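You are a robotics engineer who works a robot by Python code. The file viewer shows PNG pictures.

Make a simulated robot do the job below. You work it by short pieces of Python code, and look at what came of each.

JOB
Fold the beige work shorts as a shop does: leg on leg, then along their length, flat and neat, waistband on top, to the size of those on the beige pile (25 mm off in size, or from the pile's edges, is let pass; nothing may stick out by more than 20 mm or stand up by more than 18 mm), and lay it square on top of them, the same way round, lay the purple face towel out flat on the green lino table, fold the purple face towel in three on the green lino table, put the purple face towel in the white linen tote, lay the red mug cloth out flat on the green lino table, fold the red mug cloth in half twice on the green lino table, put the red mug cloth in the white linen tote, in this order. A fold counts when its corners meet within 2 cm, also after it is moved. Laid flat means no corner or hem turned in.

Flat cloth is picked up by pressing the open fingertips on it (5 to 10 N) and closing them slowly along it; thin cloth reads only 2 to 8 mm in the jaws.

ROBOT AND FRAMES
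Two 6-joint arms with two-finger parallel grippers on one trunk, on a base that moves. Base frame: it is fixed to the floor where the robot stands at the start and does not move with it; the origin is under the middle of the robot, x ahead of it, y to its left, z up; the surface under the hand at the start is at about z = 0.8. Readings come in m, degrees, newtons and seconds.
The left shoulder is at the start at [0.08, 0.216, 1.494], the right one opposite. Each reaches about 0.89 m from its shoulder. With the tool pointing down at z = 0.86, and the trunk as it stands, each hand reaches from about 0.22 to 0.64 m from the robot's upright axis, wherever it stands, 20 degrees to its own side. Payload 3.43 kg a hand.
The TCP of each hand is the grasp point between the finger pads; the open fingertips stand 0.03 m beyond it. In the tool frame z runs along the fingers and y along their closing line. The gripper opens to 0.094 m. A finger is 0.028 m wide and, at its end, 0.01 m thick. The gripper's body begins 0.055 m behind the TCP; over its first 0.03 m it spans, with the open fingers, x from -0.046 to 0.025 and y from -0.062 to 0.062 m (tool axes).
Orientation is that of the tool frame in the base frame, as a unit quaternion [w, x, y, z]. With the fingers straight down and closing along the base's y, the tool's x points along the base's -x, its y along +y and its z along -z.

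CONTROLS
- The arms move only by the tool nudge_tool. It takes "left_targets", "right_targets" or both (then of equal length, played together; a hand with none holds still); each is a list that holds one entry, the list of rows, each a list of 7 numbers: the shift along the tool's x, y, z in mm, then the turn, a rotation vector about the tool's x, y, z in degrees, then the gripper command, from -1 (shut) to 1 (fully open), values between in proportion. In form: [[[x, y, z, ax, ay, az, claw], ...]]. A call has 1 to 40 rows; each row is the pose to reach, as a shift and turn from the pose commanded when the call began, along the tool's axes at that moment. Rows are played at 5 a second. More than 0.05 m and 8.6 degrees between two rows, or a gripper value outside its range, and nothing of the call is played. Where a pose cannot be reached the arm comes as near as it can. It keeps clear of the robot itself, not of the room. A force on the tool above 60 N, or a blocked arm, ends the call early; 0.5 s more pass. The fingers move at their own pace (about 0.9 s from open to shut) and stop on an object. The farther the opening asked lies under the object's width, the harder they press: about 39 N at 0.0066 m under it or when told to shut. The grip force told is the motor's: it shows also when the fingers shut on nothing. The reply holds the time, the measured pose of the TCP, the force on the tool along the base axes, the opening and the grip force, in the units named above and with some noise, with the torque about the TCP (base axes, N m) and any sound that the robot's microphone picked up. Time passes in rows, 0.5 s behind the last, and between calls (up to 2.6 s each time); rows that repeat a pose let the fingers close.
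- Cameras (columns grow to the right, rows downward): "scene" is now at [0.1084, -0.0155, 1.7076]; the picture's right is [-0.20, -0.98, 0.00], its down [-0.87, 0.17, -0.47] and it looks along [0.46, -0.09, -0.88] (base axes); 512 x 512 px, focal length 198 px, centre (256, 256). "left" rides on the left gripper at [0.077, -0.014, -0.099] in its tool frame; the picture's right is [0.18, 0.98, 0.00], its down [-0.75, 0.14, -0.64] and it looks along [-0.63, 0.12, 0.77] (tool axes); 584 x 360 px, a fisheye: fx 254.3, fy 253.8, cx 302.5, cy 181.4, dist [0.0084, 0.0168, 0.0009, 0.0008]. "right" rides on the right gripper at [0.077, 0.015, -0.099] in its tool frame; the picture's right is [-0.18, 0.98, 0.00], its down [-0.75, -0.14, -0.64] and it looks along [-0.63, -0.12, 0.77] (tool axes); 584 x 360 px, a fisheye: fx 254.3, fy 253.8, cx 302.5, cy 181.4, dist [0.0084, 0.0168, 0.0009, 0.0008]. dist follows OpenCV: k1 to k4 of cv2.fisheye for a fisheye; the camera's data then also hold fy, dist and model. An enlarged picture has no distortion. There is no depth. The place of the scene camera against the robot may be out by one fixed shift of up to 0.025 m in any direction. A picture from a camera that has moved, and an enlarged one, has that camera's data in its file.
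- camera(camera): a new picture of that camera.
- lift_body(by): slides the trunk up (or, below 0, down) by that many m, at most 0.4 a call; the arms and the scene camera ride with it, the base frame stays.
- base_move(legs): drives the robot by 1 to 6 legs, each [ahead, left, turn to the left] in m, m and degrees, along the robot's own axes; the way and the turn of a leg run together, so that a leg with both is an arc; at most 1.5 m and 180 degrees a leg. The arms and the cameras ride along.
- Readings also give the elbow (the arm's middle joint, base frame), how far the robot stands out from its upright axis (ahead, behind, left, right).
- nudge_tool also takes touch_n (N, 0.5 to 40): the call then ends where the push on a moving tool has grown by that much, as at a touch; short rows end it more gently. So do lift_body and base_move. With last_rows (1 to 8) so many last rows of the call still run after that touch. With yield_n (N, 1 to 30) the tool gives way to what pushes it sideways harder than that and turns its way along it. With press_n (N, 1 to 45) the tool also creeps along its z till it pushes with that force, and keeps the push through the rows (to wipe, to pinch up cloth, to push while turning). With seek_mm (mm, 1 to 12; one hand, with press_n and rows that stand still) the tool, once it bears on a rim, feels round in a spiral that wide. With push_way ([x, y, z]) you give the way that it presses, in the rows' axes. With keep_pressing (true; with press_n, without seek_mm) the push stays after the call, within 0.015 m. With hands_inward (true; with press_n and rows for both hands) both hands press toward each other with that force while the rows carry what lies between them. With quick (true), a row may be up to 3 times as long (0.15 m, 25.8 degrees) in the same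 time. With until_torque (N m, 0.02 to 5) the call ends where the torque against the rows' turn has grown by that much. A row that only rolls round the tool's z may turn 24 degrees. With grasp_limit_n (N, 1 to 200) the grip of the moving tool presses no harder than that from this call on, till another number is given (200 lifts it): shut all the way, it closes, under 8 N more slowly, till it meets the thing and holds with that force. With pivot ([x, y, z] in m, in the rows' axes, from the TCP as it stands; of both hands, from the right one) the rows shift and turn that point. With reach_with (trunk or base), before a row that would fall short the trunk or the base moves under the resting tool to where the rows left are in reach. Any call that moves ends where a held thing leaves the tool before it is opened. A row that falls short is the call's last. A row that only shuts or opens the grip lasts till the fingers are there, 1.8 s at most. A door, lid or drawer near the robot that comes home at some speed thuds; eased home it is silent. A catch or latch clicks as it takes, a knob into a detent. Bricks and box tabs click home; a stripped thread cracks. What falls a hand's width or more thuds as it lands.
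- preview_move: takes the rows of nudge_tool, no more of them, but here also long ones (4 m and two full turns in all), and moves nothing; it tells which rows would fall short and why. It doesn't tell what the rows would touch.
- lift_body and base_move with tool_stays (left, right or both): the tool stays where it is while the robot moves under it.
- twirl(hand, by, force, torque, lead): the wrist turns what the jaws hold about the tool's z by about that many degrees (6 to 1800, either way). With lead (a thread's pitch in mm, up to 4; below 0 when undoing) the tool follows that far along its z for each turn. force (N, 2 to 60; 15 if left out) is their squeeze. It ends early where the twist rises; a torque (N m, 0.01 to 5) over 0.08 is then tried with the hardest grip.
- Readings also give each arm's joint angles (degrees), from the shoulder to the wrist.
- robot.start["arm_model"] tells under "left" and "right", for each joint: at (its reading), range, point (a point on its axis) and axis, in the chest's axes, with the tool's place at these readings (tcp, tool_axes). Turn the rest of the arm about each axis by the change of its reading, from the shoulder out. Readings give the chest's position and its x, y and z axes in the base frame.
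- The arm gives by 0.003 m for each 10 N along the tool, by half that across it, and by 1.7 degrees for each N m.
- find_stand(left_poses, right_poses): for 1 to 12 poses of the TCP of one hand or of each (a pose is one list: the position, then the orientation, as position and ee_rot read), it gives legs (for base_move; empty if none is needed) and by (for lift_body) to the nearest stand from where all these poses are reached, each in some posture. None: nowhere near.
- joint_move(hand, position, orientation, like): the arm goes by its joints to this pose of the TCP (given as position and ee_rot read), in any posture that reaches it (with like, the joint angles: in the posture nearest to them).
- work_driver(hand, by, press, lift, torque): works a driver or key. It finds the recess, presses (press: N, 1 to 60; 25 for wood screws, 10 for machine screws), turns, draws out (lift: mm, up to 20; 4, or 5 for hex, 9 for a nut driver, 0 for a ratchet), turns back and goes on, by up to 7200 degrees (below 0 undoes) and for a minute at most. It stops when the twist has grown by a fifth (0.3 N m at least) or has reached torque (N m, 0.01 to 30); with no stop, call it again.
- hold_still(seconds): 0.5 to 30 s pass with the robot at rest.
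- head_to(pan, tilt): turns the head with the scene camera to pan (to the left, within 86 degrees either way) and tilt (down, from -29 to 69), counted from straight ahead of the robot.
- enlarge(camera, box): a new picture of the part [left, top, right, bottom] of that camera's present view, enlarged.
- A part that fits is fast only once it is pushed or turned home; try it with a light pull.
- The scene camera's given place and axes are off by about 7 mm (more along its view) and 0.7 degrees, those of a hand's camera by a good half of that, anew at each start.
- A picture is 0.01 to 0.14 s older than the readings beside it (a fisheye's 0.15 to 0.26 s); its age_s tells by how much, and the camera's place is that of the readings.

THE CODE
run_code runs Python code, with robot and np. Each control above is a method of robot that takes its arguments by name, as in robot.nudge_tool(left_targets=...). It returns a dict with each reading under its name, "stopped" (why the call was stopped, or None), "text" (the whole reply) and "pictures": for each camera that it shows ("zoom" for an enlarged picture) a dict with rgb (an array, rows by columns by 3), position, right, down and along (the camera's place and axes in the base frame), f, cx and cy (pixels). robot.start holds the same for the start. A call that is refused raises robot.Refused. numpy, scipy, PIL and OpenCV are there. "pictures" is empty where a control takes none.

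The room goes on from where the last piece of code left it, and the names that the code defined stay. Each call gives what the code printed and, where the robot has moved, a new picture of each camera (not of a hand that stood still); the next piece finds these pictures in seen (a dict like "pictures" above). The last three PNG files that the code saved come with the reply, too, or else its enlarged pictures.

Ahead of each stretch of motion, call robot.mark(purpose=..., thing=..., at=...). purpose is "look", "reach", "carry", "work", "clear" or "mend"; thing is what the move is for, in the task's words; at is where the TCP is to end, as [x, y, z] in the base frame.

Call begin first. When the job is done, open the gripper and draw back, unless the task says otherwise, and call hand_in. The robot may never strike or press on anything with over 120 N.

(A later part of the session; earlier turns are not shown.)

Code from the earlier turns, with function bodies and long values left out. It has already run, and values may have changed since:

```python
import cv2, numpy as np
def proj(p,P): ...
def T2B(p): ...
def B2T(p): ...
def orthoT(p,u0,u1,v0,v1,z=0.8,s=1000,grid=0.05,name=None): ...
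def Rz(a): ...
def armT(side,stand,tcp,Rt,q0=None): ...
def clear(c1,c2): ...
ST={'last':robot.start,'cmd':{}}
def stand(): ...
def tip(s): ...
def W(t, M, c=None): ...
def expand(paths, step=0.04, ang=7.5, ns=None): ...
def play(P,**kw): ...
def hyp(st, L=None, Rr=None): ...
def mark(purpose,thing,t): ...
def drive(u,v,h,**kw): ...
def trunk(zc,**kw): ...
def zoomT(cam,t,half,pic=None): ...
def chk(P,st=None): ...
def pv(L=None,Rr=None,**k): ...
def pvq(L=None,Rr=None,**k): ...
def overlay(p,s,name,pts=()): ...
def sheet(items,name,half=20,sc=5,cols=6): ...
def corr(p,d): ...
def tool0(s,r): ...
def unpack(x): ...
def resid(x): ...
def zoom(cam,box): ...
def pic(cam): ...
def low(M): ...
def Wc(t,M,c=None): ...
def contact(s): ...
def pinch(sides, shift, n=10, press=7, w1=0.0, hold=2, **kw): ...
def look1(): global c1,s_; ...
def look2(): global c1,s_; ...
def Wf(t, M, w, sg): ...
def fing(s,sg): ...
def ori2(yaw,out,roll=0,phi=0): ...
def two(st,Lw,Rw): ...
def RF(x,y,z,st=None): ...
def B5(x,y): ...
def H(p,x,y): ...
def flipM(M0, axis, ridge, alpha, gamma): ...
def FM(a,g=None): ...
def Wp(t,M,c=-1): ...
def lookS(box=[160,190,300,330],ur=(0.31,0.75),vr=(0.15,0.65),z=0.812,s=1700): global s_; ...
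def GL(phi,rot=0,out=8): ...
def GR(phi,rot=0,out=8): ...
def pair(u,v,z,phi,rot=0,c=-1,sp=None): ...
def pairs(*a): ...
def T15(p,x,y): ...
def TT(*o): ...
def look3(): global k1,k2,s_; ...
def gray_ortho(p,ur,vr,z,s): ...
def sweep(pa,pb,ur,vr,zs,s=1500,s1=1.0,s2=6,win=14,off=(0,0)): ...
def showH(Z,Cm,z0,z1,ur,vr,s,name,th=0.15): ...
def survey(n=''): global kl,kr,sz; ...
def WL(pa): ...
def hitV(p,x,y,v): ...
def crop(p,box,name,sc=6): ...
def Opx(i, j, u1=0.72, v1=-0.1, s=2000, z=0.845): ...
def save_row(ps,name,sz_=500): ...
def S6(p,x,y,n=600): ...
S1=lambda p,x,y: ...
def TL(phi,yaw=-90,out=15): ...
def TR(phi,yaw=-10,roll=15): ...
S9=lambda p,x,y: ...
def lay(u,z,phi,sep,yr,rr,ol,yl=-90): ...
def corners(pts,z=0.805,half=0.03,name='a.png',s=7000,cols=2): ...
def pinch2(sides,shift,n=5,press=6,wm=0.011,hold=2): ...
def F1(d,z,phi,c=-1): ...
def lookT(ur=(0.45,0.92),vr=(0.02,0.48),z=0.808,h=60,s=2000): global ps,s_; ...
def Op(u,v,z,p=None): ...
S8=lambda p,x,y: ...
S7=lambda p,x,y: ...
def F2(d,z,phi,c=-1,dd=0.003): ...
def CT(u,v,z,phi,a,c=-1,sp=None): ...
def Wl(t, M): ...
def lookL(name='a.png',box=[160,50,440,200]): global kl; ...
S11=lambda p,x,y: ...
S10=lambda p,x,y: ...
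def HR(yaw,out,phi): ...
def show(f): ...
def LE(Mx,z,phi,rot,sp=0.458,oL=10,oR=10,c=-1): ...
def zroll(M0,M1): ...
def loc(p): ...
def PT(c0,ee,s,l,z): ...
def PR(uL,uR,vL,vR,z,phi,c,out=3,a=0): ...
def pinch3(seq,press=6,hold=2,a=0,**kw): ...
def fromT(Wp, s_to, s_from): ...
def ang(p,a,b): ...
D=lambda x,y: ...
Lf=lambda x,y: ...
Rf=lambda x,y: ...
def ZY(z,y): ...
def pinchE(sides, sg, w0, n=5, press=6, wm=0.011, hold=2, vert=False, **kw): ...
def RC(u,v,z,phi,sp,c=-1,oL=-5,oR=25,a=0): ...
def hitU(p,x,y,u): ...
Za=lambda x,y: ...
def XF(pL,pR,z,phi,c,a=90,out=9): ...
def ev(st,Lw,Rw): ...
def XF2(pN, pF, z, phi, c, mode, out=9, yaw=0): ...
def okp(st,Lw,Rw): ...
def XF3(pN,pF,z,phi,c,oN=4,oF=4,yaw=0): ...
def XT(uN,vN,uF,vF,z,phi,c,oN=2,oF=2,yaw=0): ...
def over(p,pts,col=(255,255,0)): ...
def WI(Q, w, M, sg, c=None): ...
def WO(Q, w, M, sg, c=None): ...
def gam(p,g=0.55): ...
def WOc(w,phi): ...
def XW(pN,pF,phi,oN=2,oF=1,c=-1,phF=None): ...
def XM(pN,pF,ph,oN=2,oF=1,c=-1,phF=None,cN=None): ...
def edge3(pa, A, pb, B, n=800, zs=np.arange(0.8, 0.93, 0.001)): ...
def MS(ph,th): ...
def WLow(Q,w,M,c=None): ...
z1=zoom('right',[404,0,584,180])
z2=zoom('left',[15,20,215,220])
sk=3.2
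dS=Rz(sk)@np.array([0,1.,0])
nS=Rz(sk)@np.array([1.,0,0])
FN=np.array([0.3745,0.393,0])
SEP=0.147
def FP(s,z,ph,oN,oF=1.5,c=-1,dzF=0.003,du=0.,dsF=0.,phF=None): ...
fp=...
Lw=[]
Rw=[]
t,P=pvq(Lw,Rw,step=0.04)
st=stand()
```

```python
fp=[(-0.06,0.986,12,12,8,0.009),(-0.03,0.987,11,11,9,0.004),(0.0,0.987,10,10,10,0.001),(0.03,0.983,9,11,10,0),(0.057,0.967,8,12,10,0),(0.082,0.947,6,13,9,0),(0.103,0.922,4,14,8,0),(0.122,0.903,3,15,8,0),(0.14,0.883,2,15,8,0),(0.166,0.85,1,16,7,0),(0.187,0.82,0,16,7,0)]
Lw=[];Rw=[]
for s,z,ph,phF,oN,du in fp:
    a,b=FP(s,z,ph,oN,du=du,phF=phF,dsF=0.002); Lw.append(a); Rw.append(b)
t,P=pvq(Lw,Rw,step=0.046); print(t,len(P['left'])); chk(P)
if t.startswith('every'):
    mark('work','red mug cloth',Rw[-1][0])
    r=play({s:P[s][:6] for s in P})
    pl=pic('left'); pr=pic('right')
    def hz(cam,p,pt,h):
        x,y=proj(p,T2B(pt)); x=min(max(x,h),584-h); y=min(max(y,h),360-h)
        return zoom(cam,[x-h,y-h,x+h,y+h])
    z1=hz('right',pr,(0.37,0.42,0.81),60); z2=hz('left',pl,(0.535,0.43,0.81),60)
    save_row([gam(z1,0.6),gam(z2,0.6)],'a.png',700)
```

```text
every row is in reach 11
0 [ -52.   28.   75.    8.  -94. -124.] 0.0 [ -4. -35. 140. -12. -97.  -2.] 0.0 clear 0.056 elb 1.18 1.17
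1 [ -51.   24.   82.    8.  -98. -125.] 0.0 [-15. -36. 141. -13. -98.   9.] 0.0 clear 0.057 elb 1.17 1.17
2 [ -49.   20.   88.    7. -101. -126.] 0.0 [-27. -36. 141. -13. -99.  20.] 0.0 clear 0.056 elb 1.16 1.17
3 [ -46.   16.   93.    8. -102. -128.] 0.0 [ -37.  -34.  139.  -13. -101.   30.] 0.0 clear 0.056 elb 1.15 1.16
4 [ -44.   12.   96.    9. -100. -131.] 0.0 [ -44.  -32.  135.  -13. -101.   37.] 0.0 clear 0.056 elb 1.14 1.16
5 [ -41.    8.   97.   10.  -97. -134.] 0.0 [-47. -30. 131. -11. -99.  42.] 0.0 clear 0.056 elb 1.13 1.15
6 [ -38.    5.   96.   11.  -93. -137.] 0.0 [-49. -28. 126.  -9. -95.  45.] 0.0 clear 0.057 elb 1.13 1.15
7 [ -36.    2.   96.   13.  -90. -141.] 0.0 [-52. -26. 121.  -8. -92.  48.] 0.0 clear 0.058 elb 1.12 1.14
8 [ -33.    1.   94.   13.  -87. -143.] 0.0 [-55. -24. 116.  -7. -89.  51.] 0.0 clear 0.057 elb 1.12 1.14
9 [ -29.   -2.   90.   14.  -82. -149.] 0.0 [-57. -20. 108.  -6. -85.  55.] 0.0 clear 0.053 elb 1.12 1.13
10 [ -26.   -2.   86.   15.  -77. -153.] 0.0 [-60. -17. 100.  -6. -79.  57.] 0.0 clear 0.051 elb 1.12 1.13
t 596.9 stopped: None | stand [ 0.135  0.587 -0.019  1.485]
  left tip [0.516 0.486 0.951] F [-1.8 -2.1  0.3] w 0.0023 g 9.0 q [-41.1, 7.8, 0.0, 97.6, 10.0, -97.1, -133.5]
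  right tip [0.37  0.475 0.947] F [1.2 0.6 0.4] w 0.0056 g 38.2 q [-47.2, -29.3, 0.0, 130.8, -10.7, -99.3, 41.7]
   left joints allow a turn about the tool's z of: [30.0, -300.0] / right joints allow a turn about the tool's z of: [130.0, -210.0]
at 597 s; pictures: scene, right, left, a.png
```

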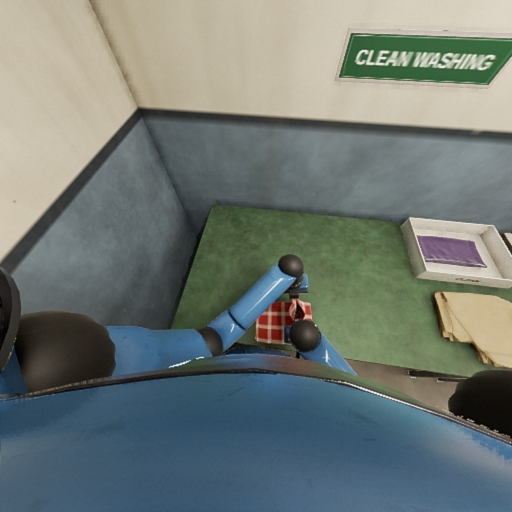

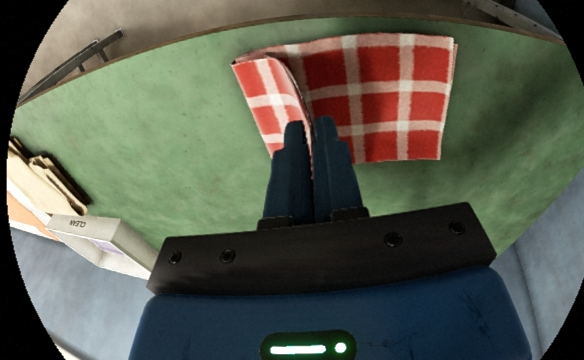

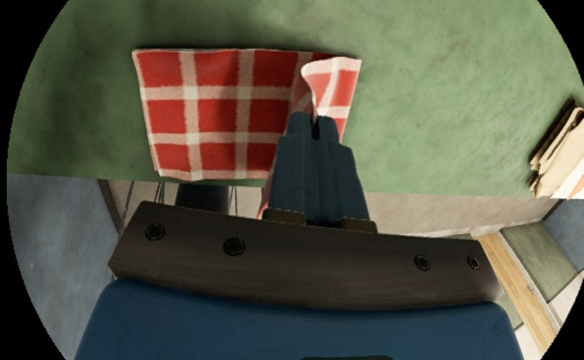

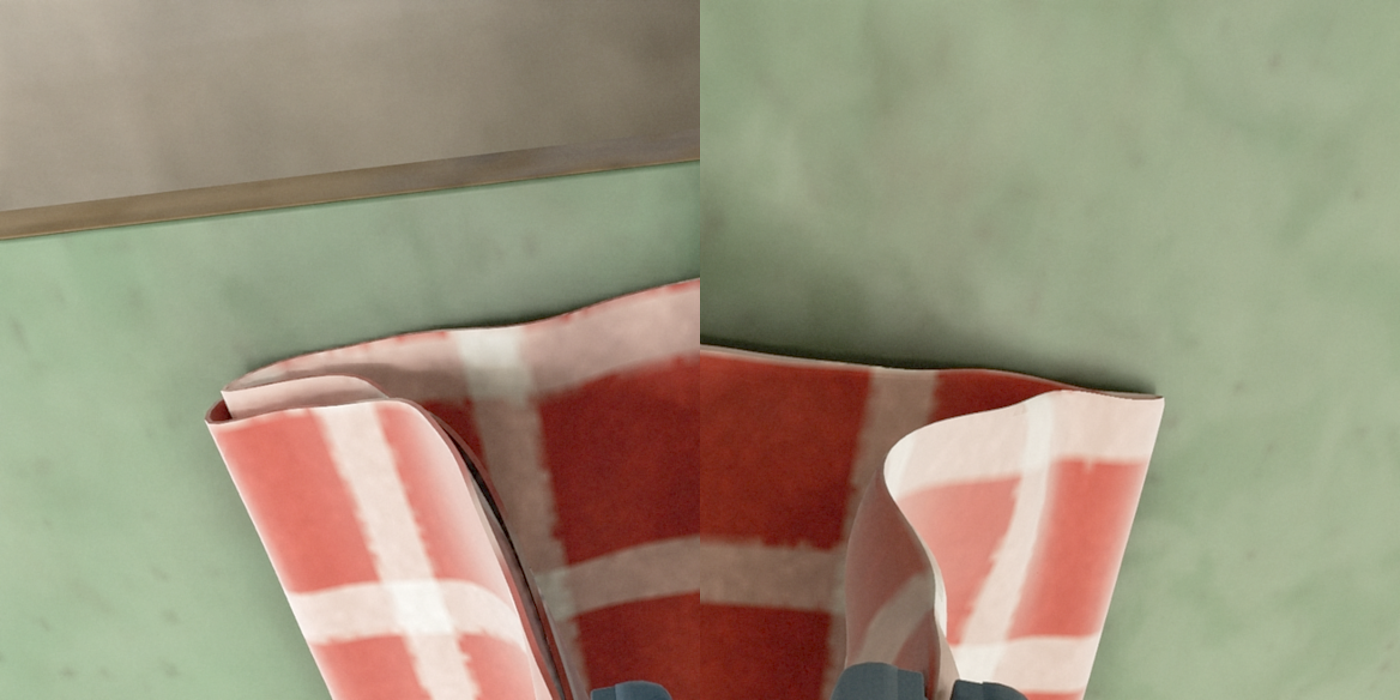

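```python
z1=zoom('right',[215,0,475,200]); z2=zoom('left',[115,20,375,220])
orthoT(z1,0.32,0.58,0.36,0.66,0.805,s=3200,grid=0.02,name='b.png')
orthoT(z2,0.32,0.58,0.36,0.66,0.805,s=3200,grid=0.02,name='c.png')
```

```text
at 597 s; pictures: b.png, c.png
```

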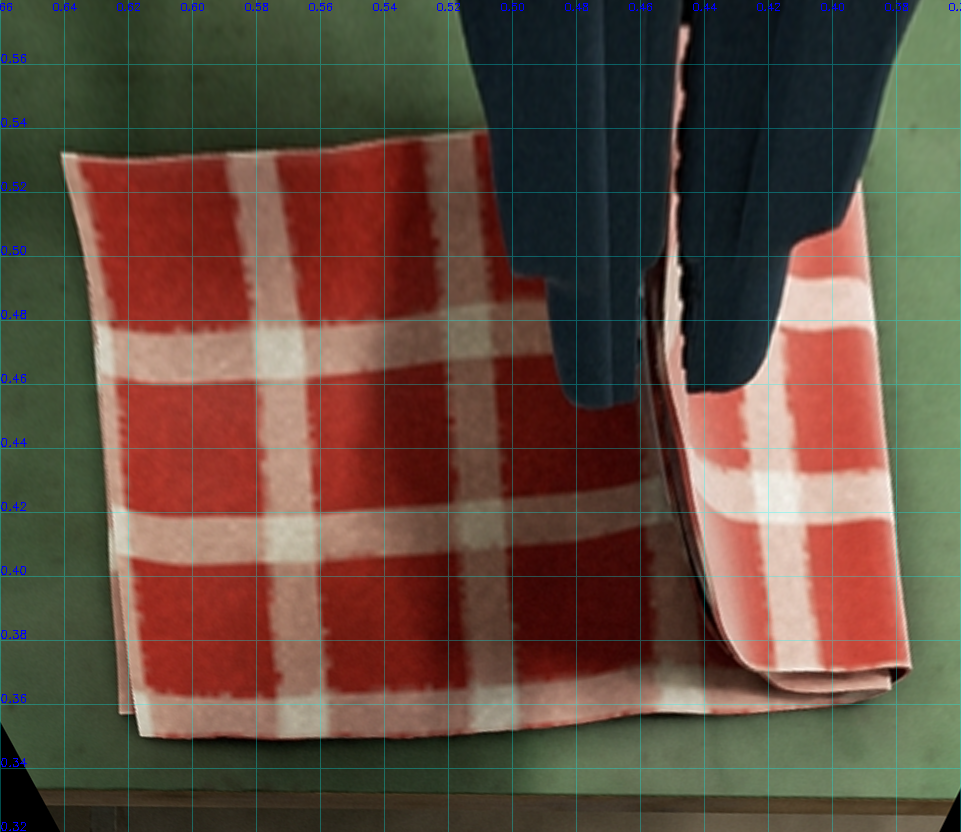

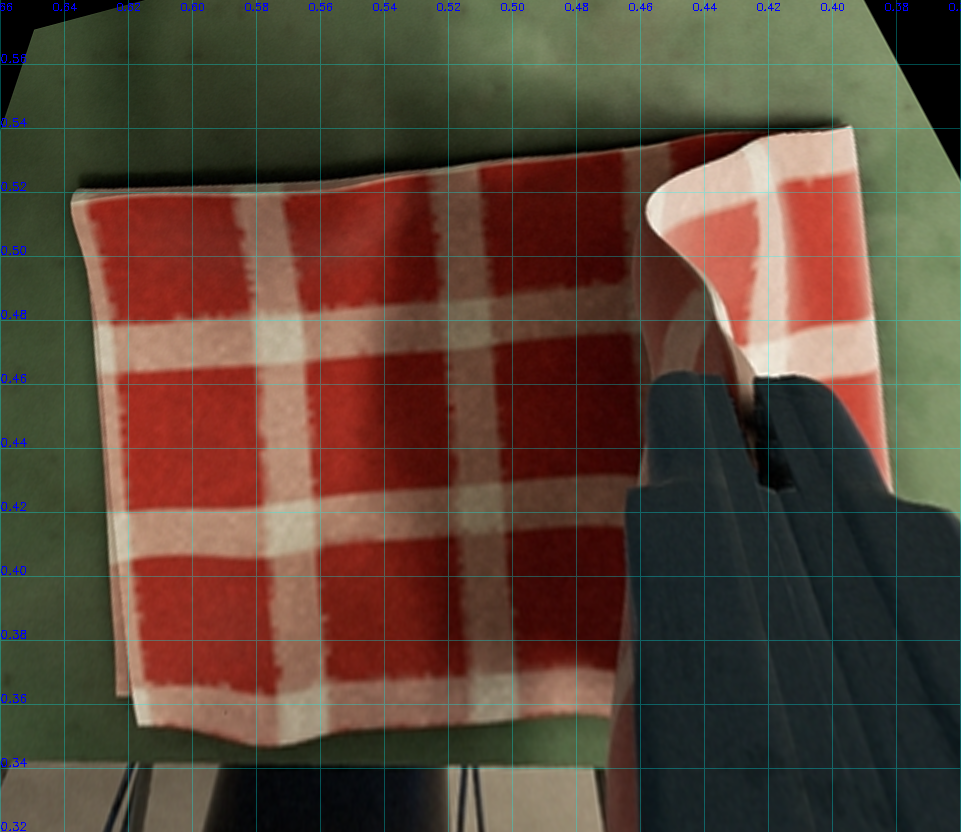

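```python
fp=[(0.106,0.933,4,14,8,0),(0.126,0.914,3,15,8,0),(0.144,0.892,2,15,8,0)]
Lw=[];Rw=[]
for s,z,ph,phF,oN,du in fp:
    a,b=FP(s,z,ph,oN,du=du,phF=phF,dsF=0.002); Lw.append(a); Rw.append(b)
t,P=pvq(Lw,Rw,step=0.02); print(t,len(P['left']))
if t.startswith('every'):
    r=play(P)
    pl=pic('left'); pr=pic('right')
    z1=hz('right',pr,(0.37,0.42,0.81),60); z2=hz('left',pl,(0.535,0.43,0.81),60)
    save_row([gam(z1,0.6),gam(z2,0.6)],'a.png',700)
    z1=zoom('right',[130,0,450,230]); z2=zoom('left',[150,10,470,240])
    orthoT(z1,0.32,0.58,0.36,0.66,0.805,s=3200,grid=0.02,name='b.png')
    orthoT(z2,0.32,0.58,0.36,0.66,0.805,s=3200,grid=0.02,name='c.png')
    print(B2T(pr['position']),B2T(pl['position']))
```

```text
every row is in reach 6
t 598.8 stopped: None | stand [ 0.135  0.587 -0.011  1.485]
  left tip [0.512 0.548 0.896] F [-0.4 -1.9 -0.7] w 0.0023 g 9.1 q [-33.0, -0.2, 0.0, 97.0, 12.7, -88.6, -143.1]
  right tip [0.367 0.537 0.892] F [0.7 0.9 0.8] w 0.0056 g 38.6 q [-55.3, -23.2, 0.0, 117.7, -7.4, -91.4, 51.6]
   left joints allow a turn about the tool's z of: [30.0, -310.0] / right joints allow a turn about the tool's z of: [120.0, -220.0]
[0.27  0.545 1.011] [0.581 0.598 1.01 ]
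at 599 s; pictures: scene, right, left, a.png, b.png, c.png
```

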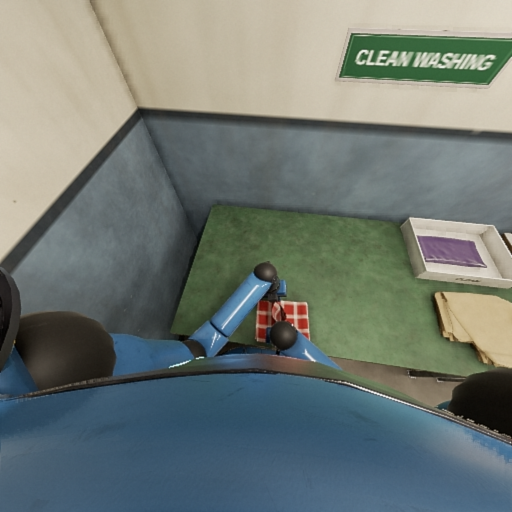

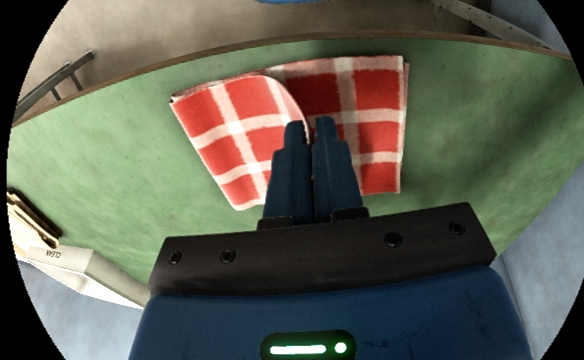

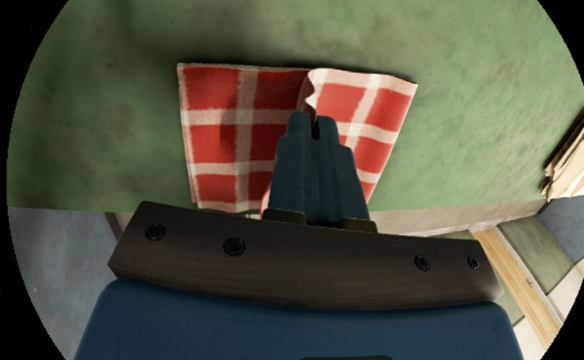

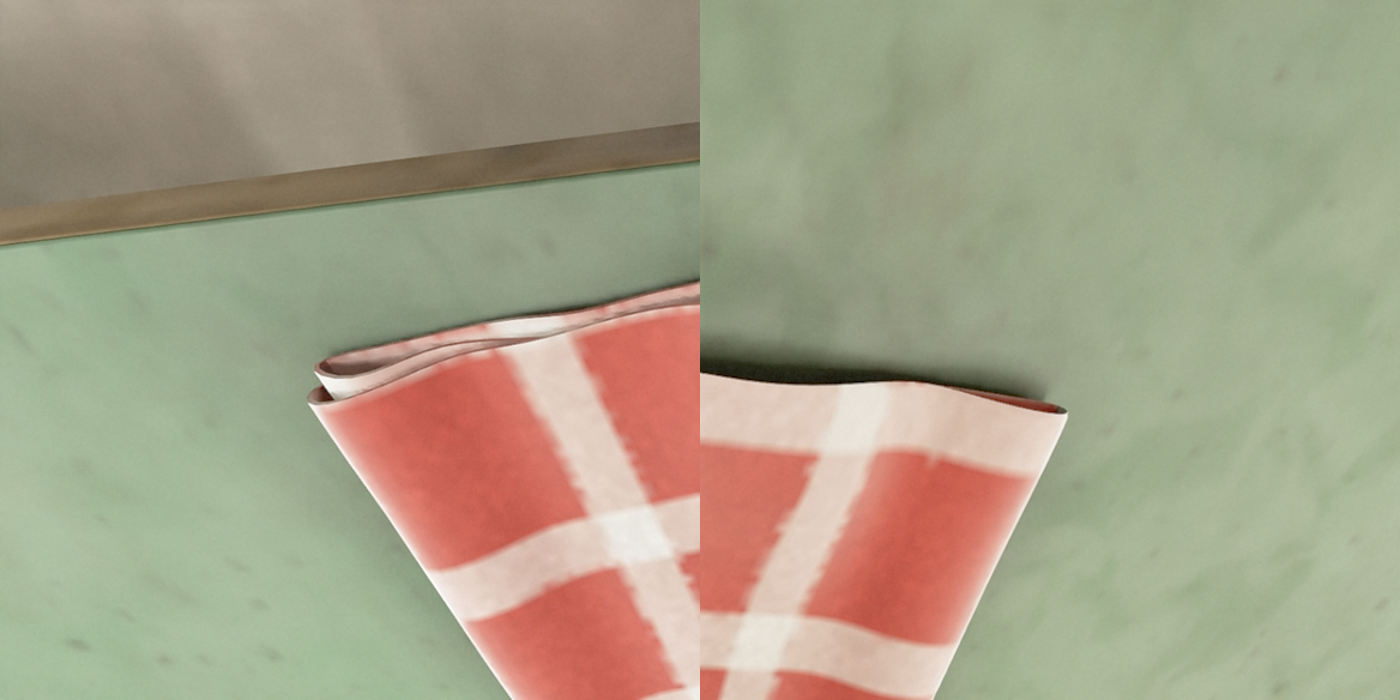

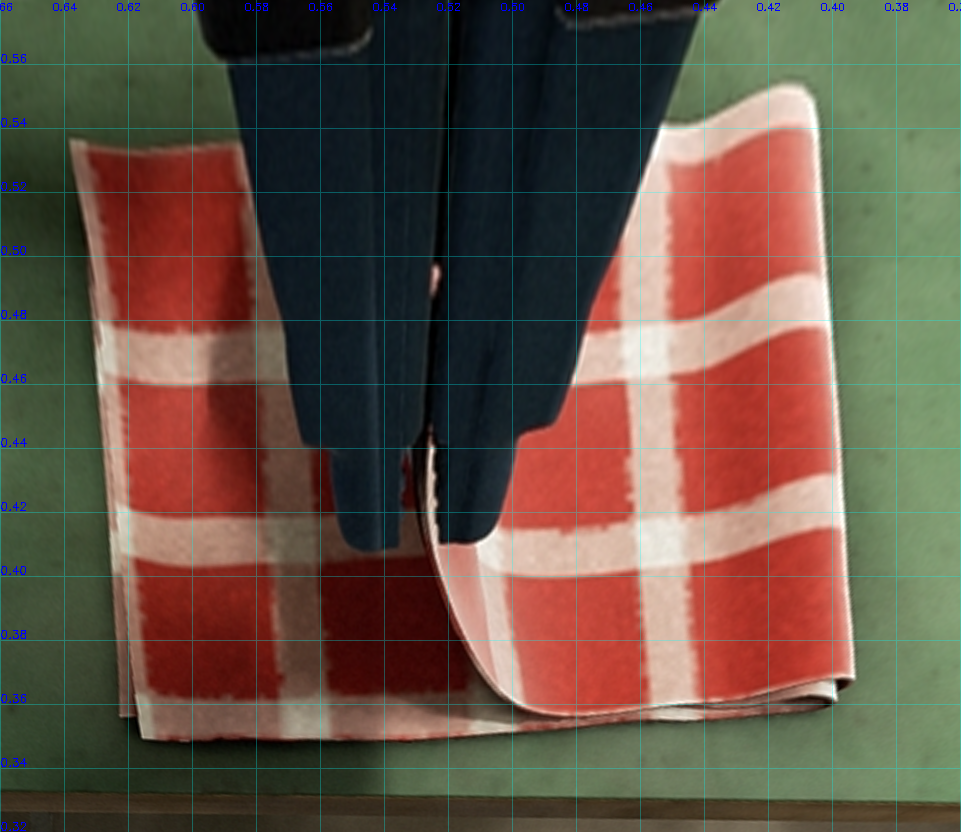

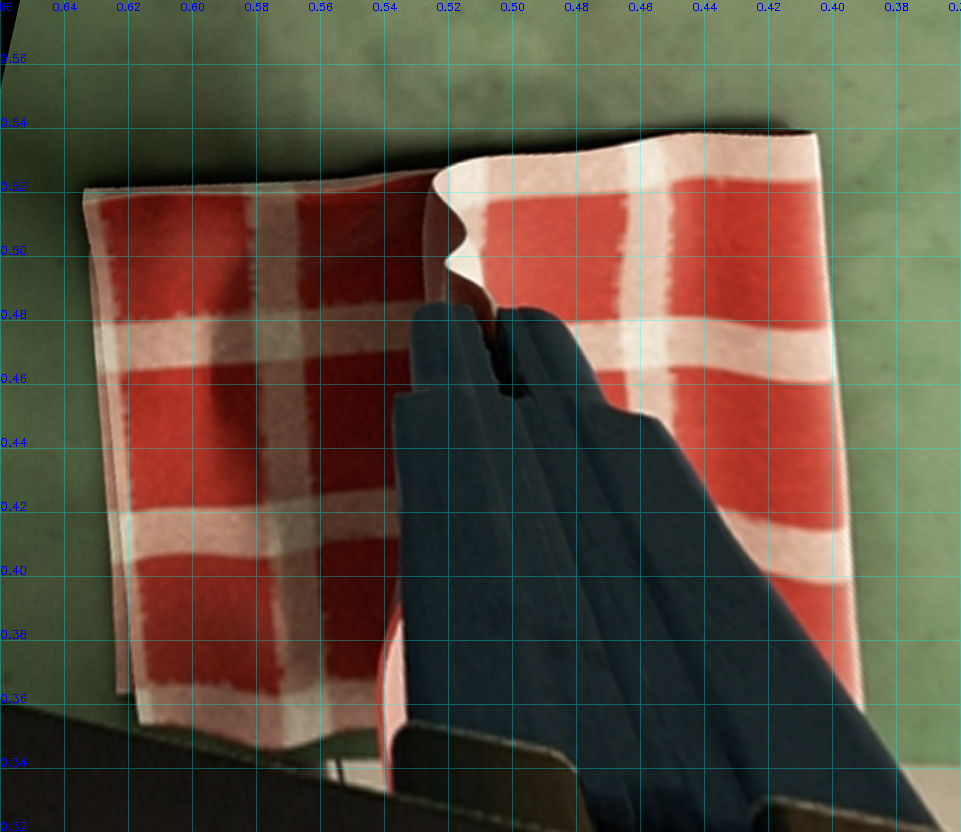

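```python
fp=[(0.166,0.862,1,16,7,0),(0.182,0.835,0,16,7,0),(0.189,0.819,0,16,6,0)]
Lw=[];Rw=[]
for s,z,ph,phF,oN,du in fp:
    a,b=FP(s,z,ph,oN,du=du,phF=phF,dsF=0.003,dzF=0.004); Lw.append(a); Rw.append(b)
t,P=pvq(Lw,Rw,step=0.02); print(t,len(P['left']))
if t.startswith('every'):
    r=play(P)
    pl=pic('left'); pr=pic('right')
    z1=hz('right',pr,tip('right'),75); z2=hz('left',pl,tip('left'),75)
    save_row([gam(z1,0.6),gam(z2,0.6)],'a.png',700)
    z1=zoom('right',[130,0,450,230]); z2=zoom('left',[180,10,500,240])
    orthoT(z1,0.32,0.58,0.36,0.66,0.805,s=3200,grid=0.02,name='b.png')
    orthoT(z2,0.32,0.58,0.36,0.66,0.805,s=3200,grid=0.02,name='c.png')
    print(B2T(pr['position']),B2T(pl['position']))
```

```text
every row is in reach 5
t 600.5 stopped: None | stand [ 0.135  0.587 -0.011  1.485]
  left tip [0.51  0.594 0.824] F [ 1.7 -1.7  0.9] w 0.0023 g 9.2 q [-26.0, -3.2, 0.0, 87.0, 14.8, -77.2, -153.2]
  right tip [0.363 0.583 0.819] F [-0.1  0.6  0.5] w 0.0056 g 38.8 q [-59.4, -16.3, 0.0, 99.5, -5.0, -80.3, 57.0]
   left joints allow a turn about the tool's z of: [20.0, -320.0] / right joints allow a turn about the tool's z of: [110.0, -220.0]
[0.271 0.586 0.941] [0.579 0.646 0.938]
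at 601 s; pictures: scene, right, left, a.png, b.png, c.png
```

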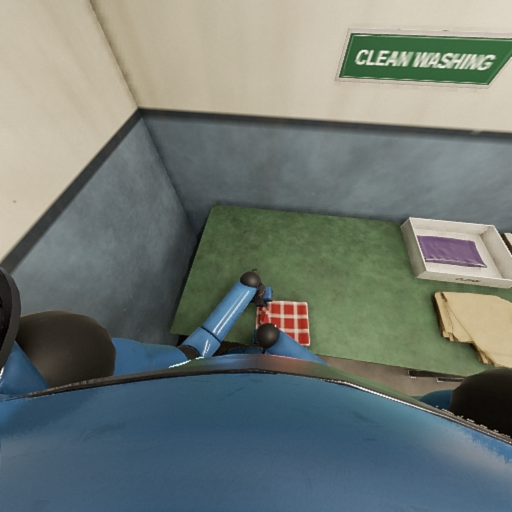

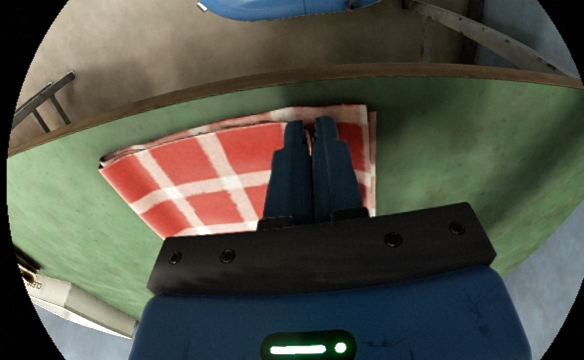

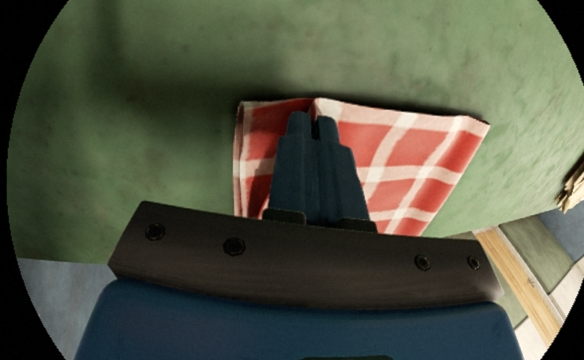

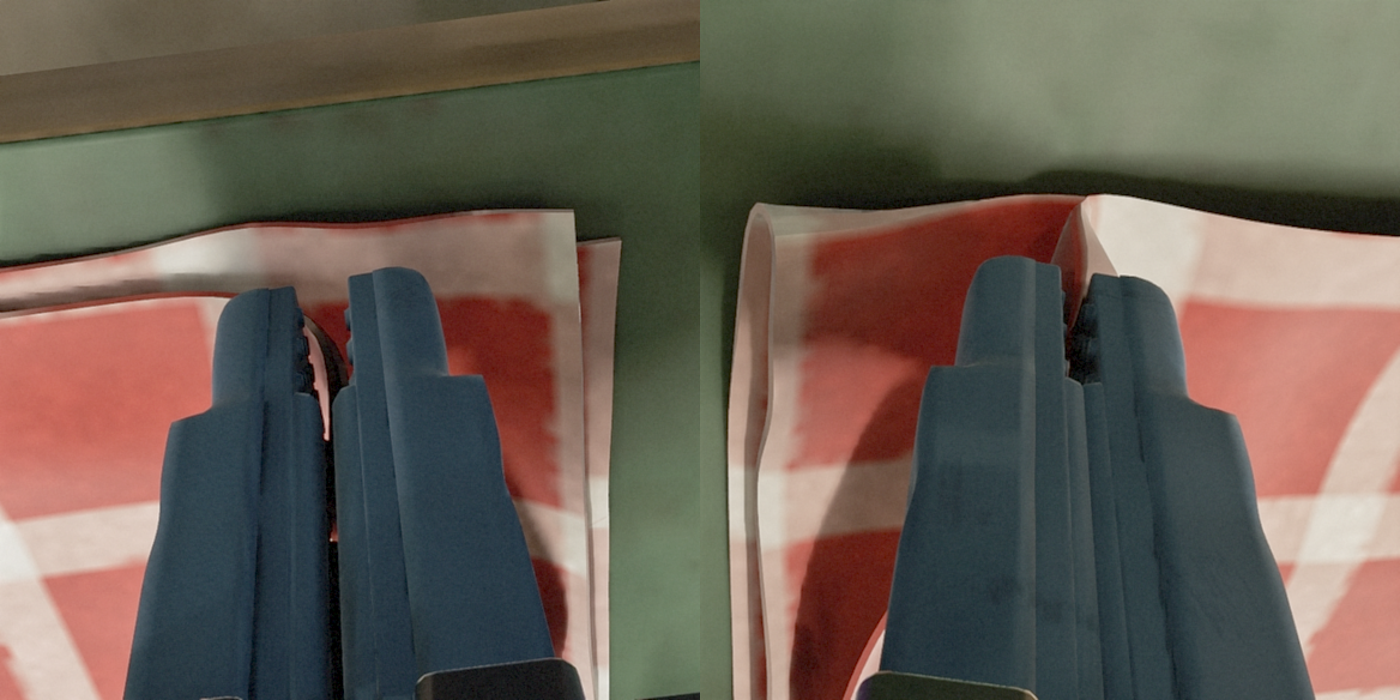

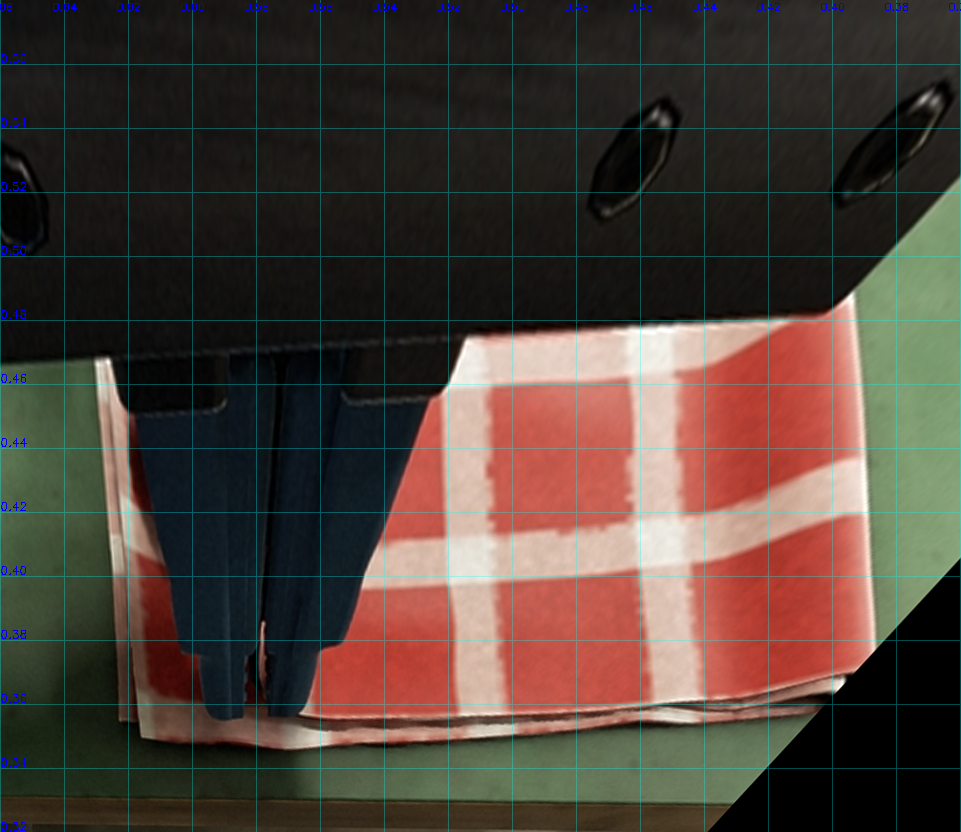

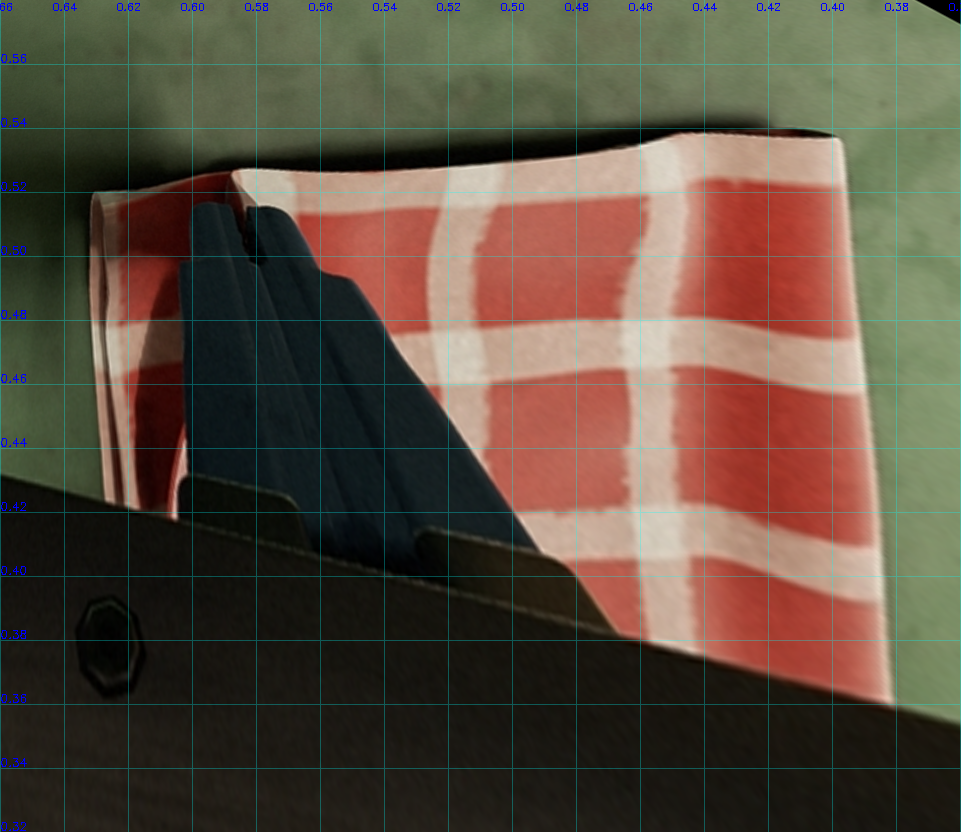

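```python
a0=-90+sk
tN=tip('right')-0.004*nS+0.002*dS; tF=tip('left')-0.004*nS+0.002*dS
QN=tN-0.0028*dS; QF=tF-0.001*dS
def RL(ds,dz,w,phN,phF,oN=6):
    return WI(QF+ds*dS+[0,0,dz],w,GL(phF,a0,1.5),+1),WI(QN+ds*dS+[0,0,dz],w,GR(phN,a0,oN),-1)
ws=[(W(tF,GL(16,a0,1.5),-1),W(tN,GR(0,a0,6),-1)),RL(0.001,0.001,0.018,-2,13),RL(0.002,0.001,0.036,-5,9),RL(0.010,0.001,0.036,-6,8),RL(0.019,0.001,0.036,-6,8),RL(0.025,0.003,0.036,-6,8),RL(0.027,0.025,0.036,-6,8),RL(0.01,0.06,0.036,-5,9,8),RL(-0.01,0.09,0.04,-3,10,10)]
Lw=[w[0] for w in ws]; Rw=[w[1] for w in ws]
t,P=pvq(Lw,Rw,step=0.04,ns=[1,2,2,1,1,1,1,1,1]); print(t,len(P['left'])); chk(P)
```

```text
right hand would fall short: row 9, 10, 11 (row 9: the arm would meet the robot's body; short by 0.008 m and 0.0 degrees; no clear posture reaches the last pose from here 11
0 [ -26.   -4.   87.   15.  -78. -154.] 0.0 [-60. -17. 100.  -5. -80.  58.] 0.0 clear 0.050 elb 1.12 1.13
1 [ -26.   -4.   87.   14.  -78. -153.] 0.0 [-60. -17. 100.  -5. -79.  58.] 0.0 clear 0.049 elb 1.12 1.13
2 [ -26.   -3.   88.   12.  -79. -152.] 0.0 [-60. -17. 100.  -4. -78.  58.] 0.0 clear 0.049 elb 1.12 1.13
3 [ -27.   -3.   88.   10.  -80. -152.] 0.0 [-60. -17. 100.  -3. -77.  58.] 0.0 clear 0.048 elb 1.12 1.13
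4 [ -27.   -3.   88.    9.  -81. -151.] 0.0 [-60. -17. 100.  -2. -76.  58.] 0.0 clear 0.048 elb 1.12 1.13
5 [ -27.   -3.   88.    8.  -82. -151.] 0.0 [-61. -17. 100.  -2. -75.  58.] 0.0 clear 0.047 elb 1.12 1.13
6 [ -25.   -4.   89.    8.  -82. -153.] 0.0 [-62. -15.  99.  -2. -75.  59.] 0.0 clear 0.044 elb 1.12 1.13
7 [ -24.   -5.   90.    8.  -83. -153.] 0.0 [-62. -15.  99.  -2. -76.  60.] 0.0 clear 0.042 elb 1.12 1.13
8 [ -24.   -5.   94.    8.  -87. -153.] 0.0 [-63. -15. 103.  -2. -80.  60.] 0.0 clear 0.040 elb 1.12 1.13
9 [ -26.   -5.  100.    9.  -92. -150.] 0.0 [-63. -18. 112.  -4. -85.  60.] 0.0 clear 0.046 elb 1.12 1.13
10 [ -28.   -4.  104.    9.  -96. -147.] 0.0 [-63. -20. 118.  -7. -91.  60.] 0.0 clear 0.050 elb 1.12 1.13
at 601 s; pictures: scene
```

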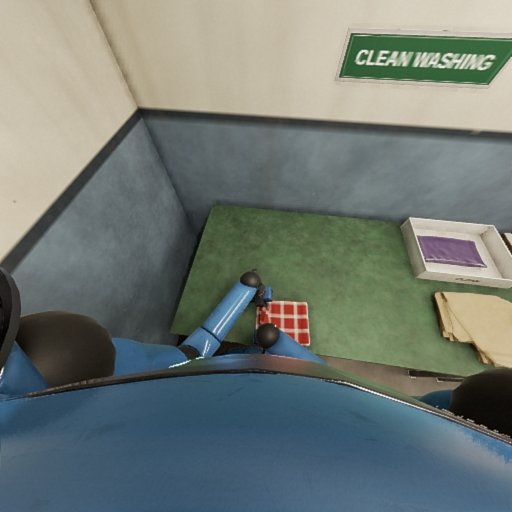

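```python
def RL(ds,dz,w,phN,phF,oN=6,du=0):
    return WI(QF+ds*dS+du*nS+[0,0,dz],w,GL(phF,a0,1.5),+1),WI(QN+ds*dS+du*nS+[0,0,dz],w,GR(phN,a0,oN),-1)
ws=[(W(tF,GL(16,a0,1.5),-1),W(tN,GR(0,a0,6),-1)),RL(0.001,0.001,0.018,-2,13),RL(0.002,0.001,0.036,-5,9,5),RL(0.010,0.001,0.036,-6,8,4),RL(0.019,0.001,0.036,-6,8,4),RL(0.025,0.003,0.036,-6,8,3),RL(0.024,0.022,0.036,-6,8,3,0.006),RL(0.005,0.05,0.036,-5,9,3,0.018),RL(-0.025,0.07,0.04,-3,10,3,0.03)]
Lw=[w[0] for w in ws]; Rw=[w[1] for w in ws]
t,P=pvq(Lw,Rw,step=0.04,ns=[1,2,2,1,1,1,1,1,1]); print(t,len(P['left']))
if t.startswith('every'):
    mark('clear','red mug cloth',Rw[-1][0])
    r=play(P)
    pl=pic('left'); pr=pic('right')
    z1=zoom('right',[130,0,450,230]); z2=zoom('left',[150,10,470,240])
    orthoT(z1,0.32,0.58,0.36,0.66,0.807,s=3200,grid=0.02,name='b.png')
    orthoT(z2,0.32,0.58,0.36,0.66,0.807,s=3200,grid=0.02,name='c.png')
    z1=hz('right',pr,(0.357,0.615,0.807),30); z2=hz('left',pl,(0.52,0.625,0.812),40)
    save_row([gam(z1,0.6),gam(z2,0.6)],'a.png',700)
    print(B2T(pr['position']),B2T(pl['position']))
```

```text
every row is in reach 11
t 603.6 stopped: None | stand [ 0.134  0.588 -0.006  1.485]
  left tip [0.534 0.592 0.892] F [ 1.2 -1.5  1.2] w 0.0399 g 0.2 q [-27.8, 1.3, 0.0, 95.3, 9.1, -92.5, -148.1]
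  right tip [0.389 0.579 0.89 ] F [0.6 1.9 1. ] w 0.0396 g 0.0 q [-50.0, -16.2, 0.0, 112.5, 0.0, -92.1, 47.0]
   left joints allow a turn about the tool's z of: [20.0, -320.0] / right joints allow a turn about the tool's z of: [120.0, -210.0]
[0.303 0.577 1.017] [0.605 0.632 1.009]
at 604 s; pictures: scene, right, left, b.png, c.png, a.png
```

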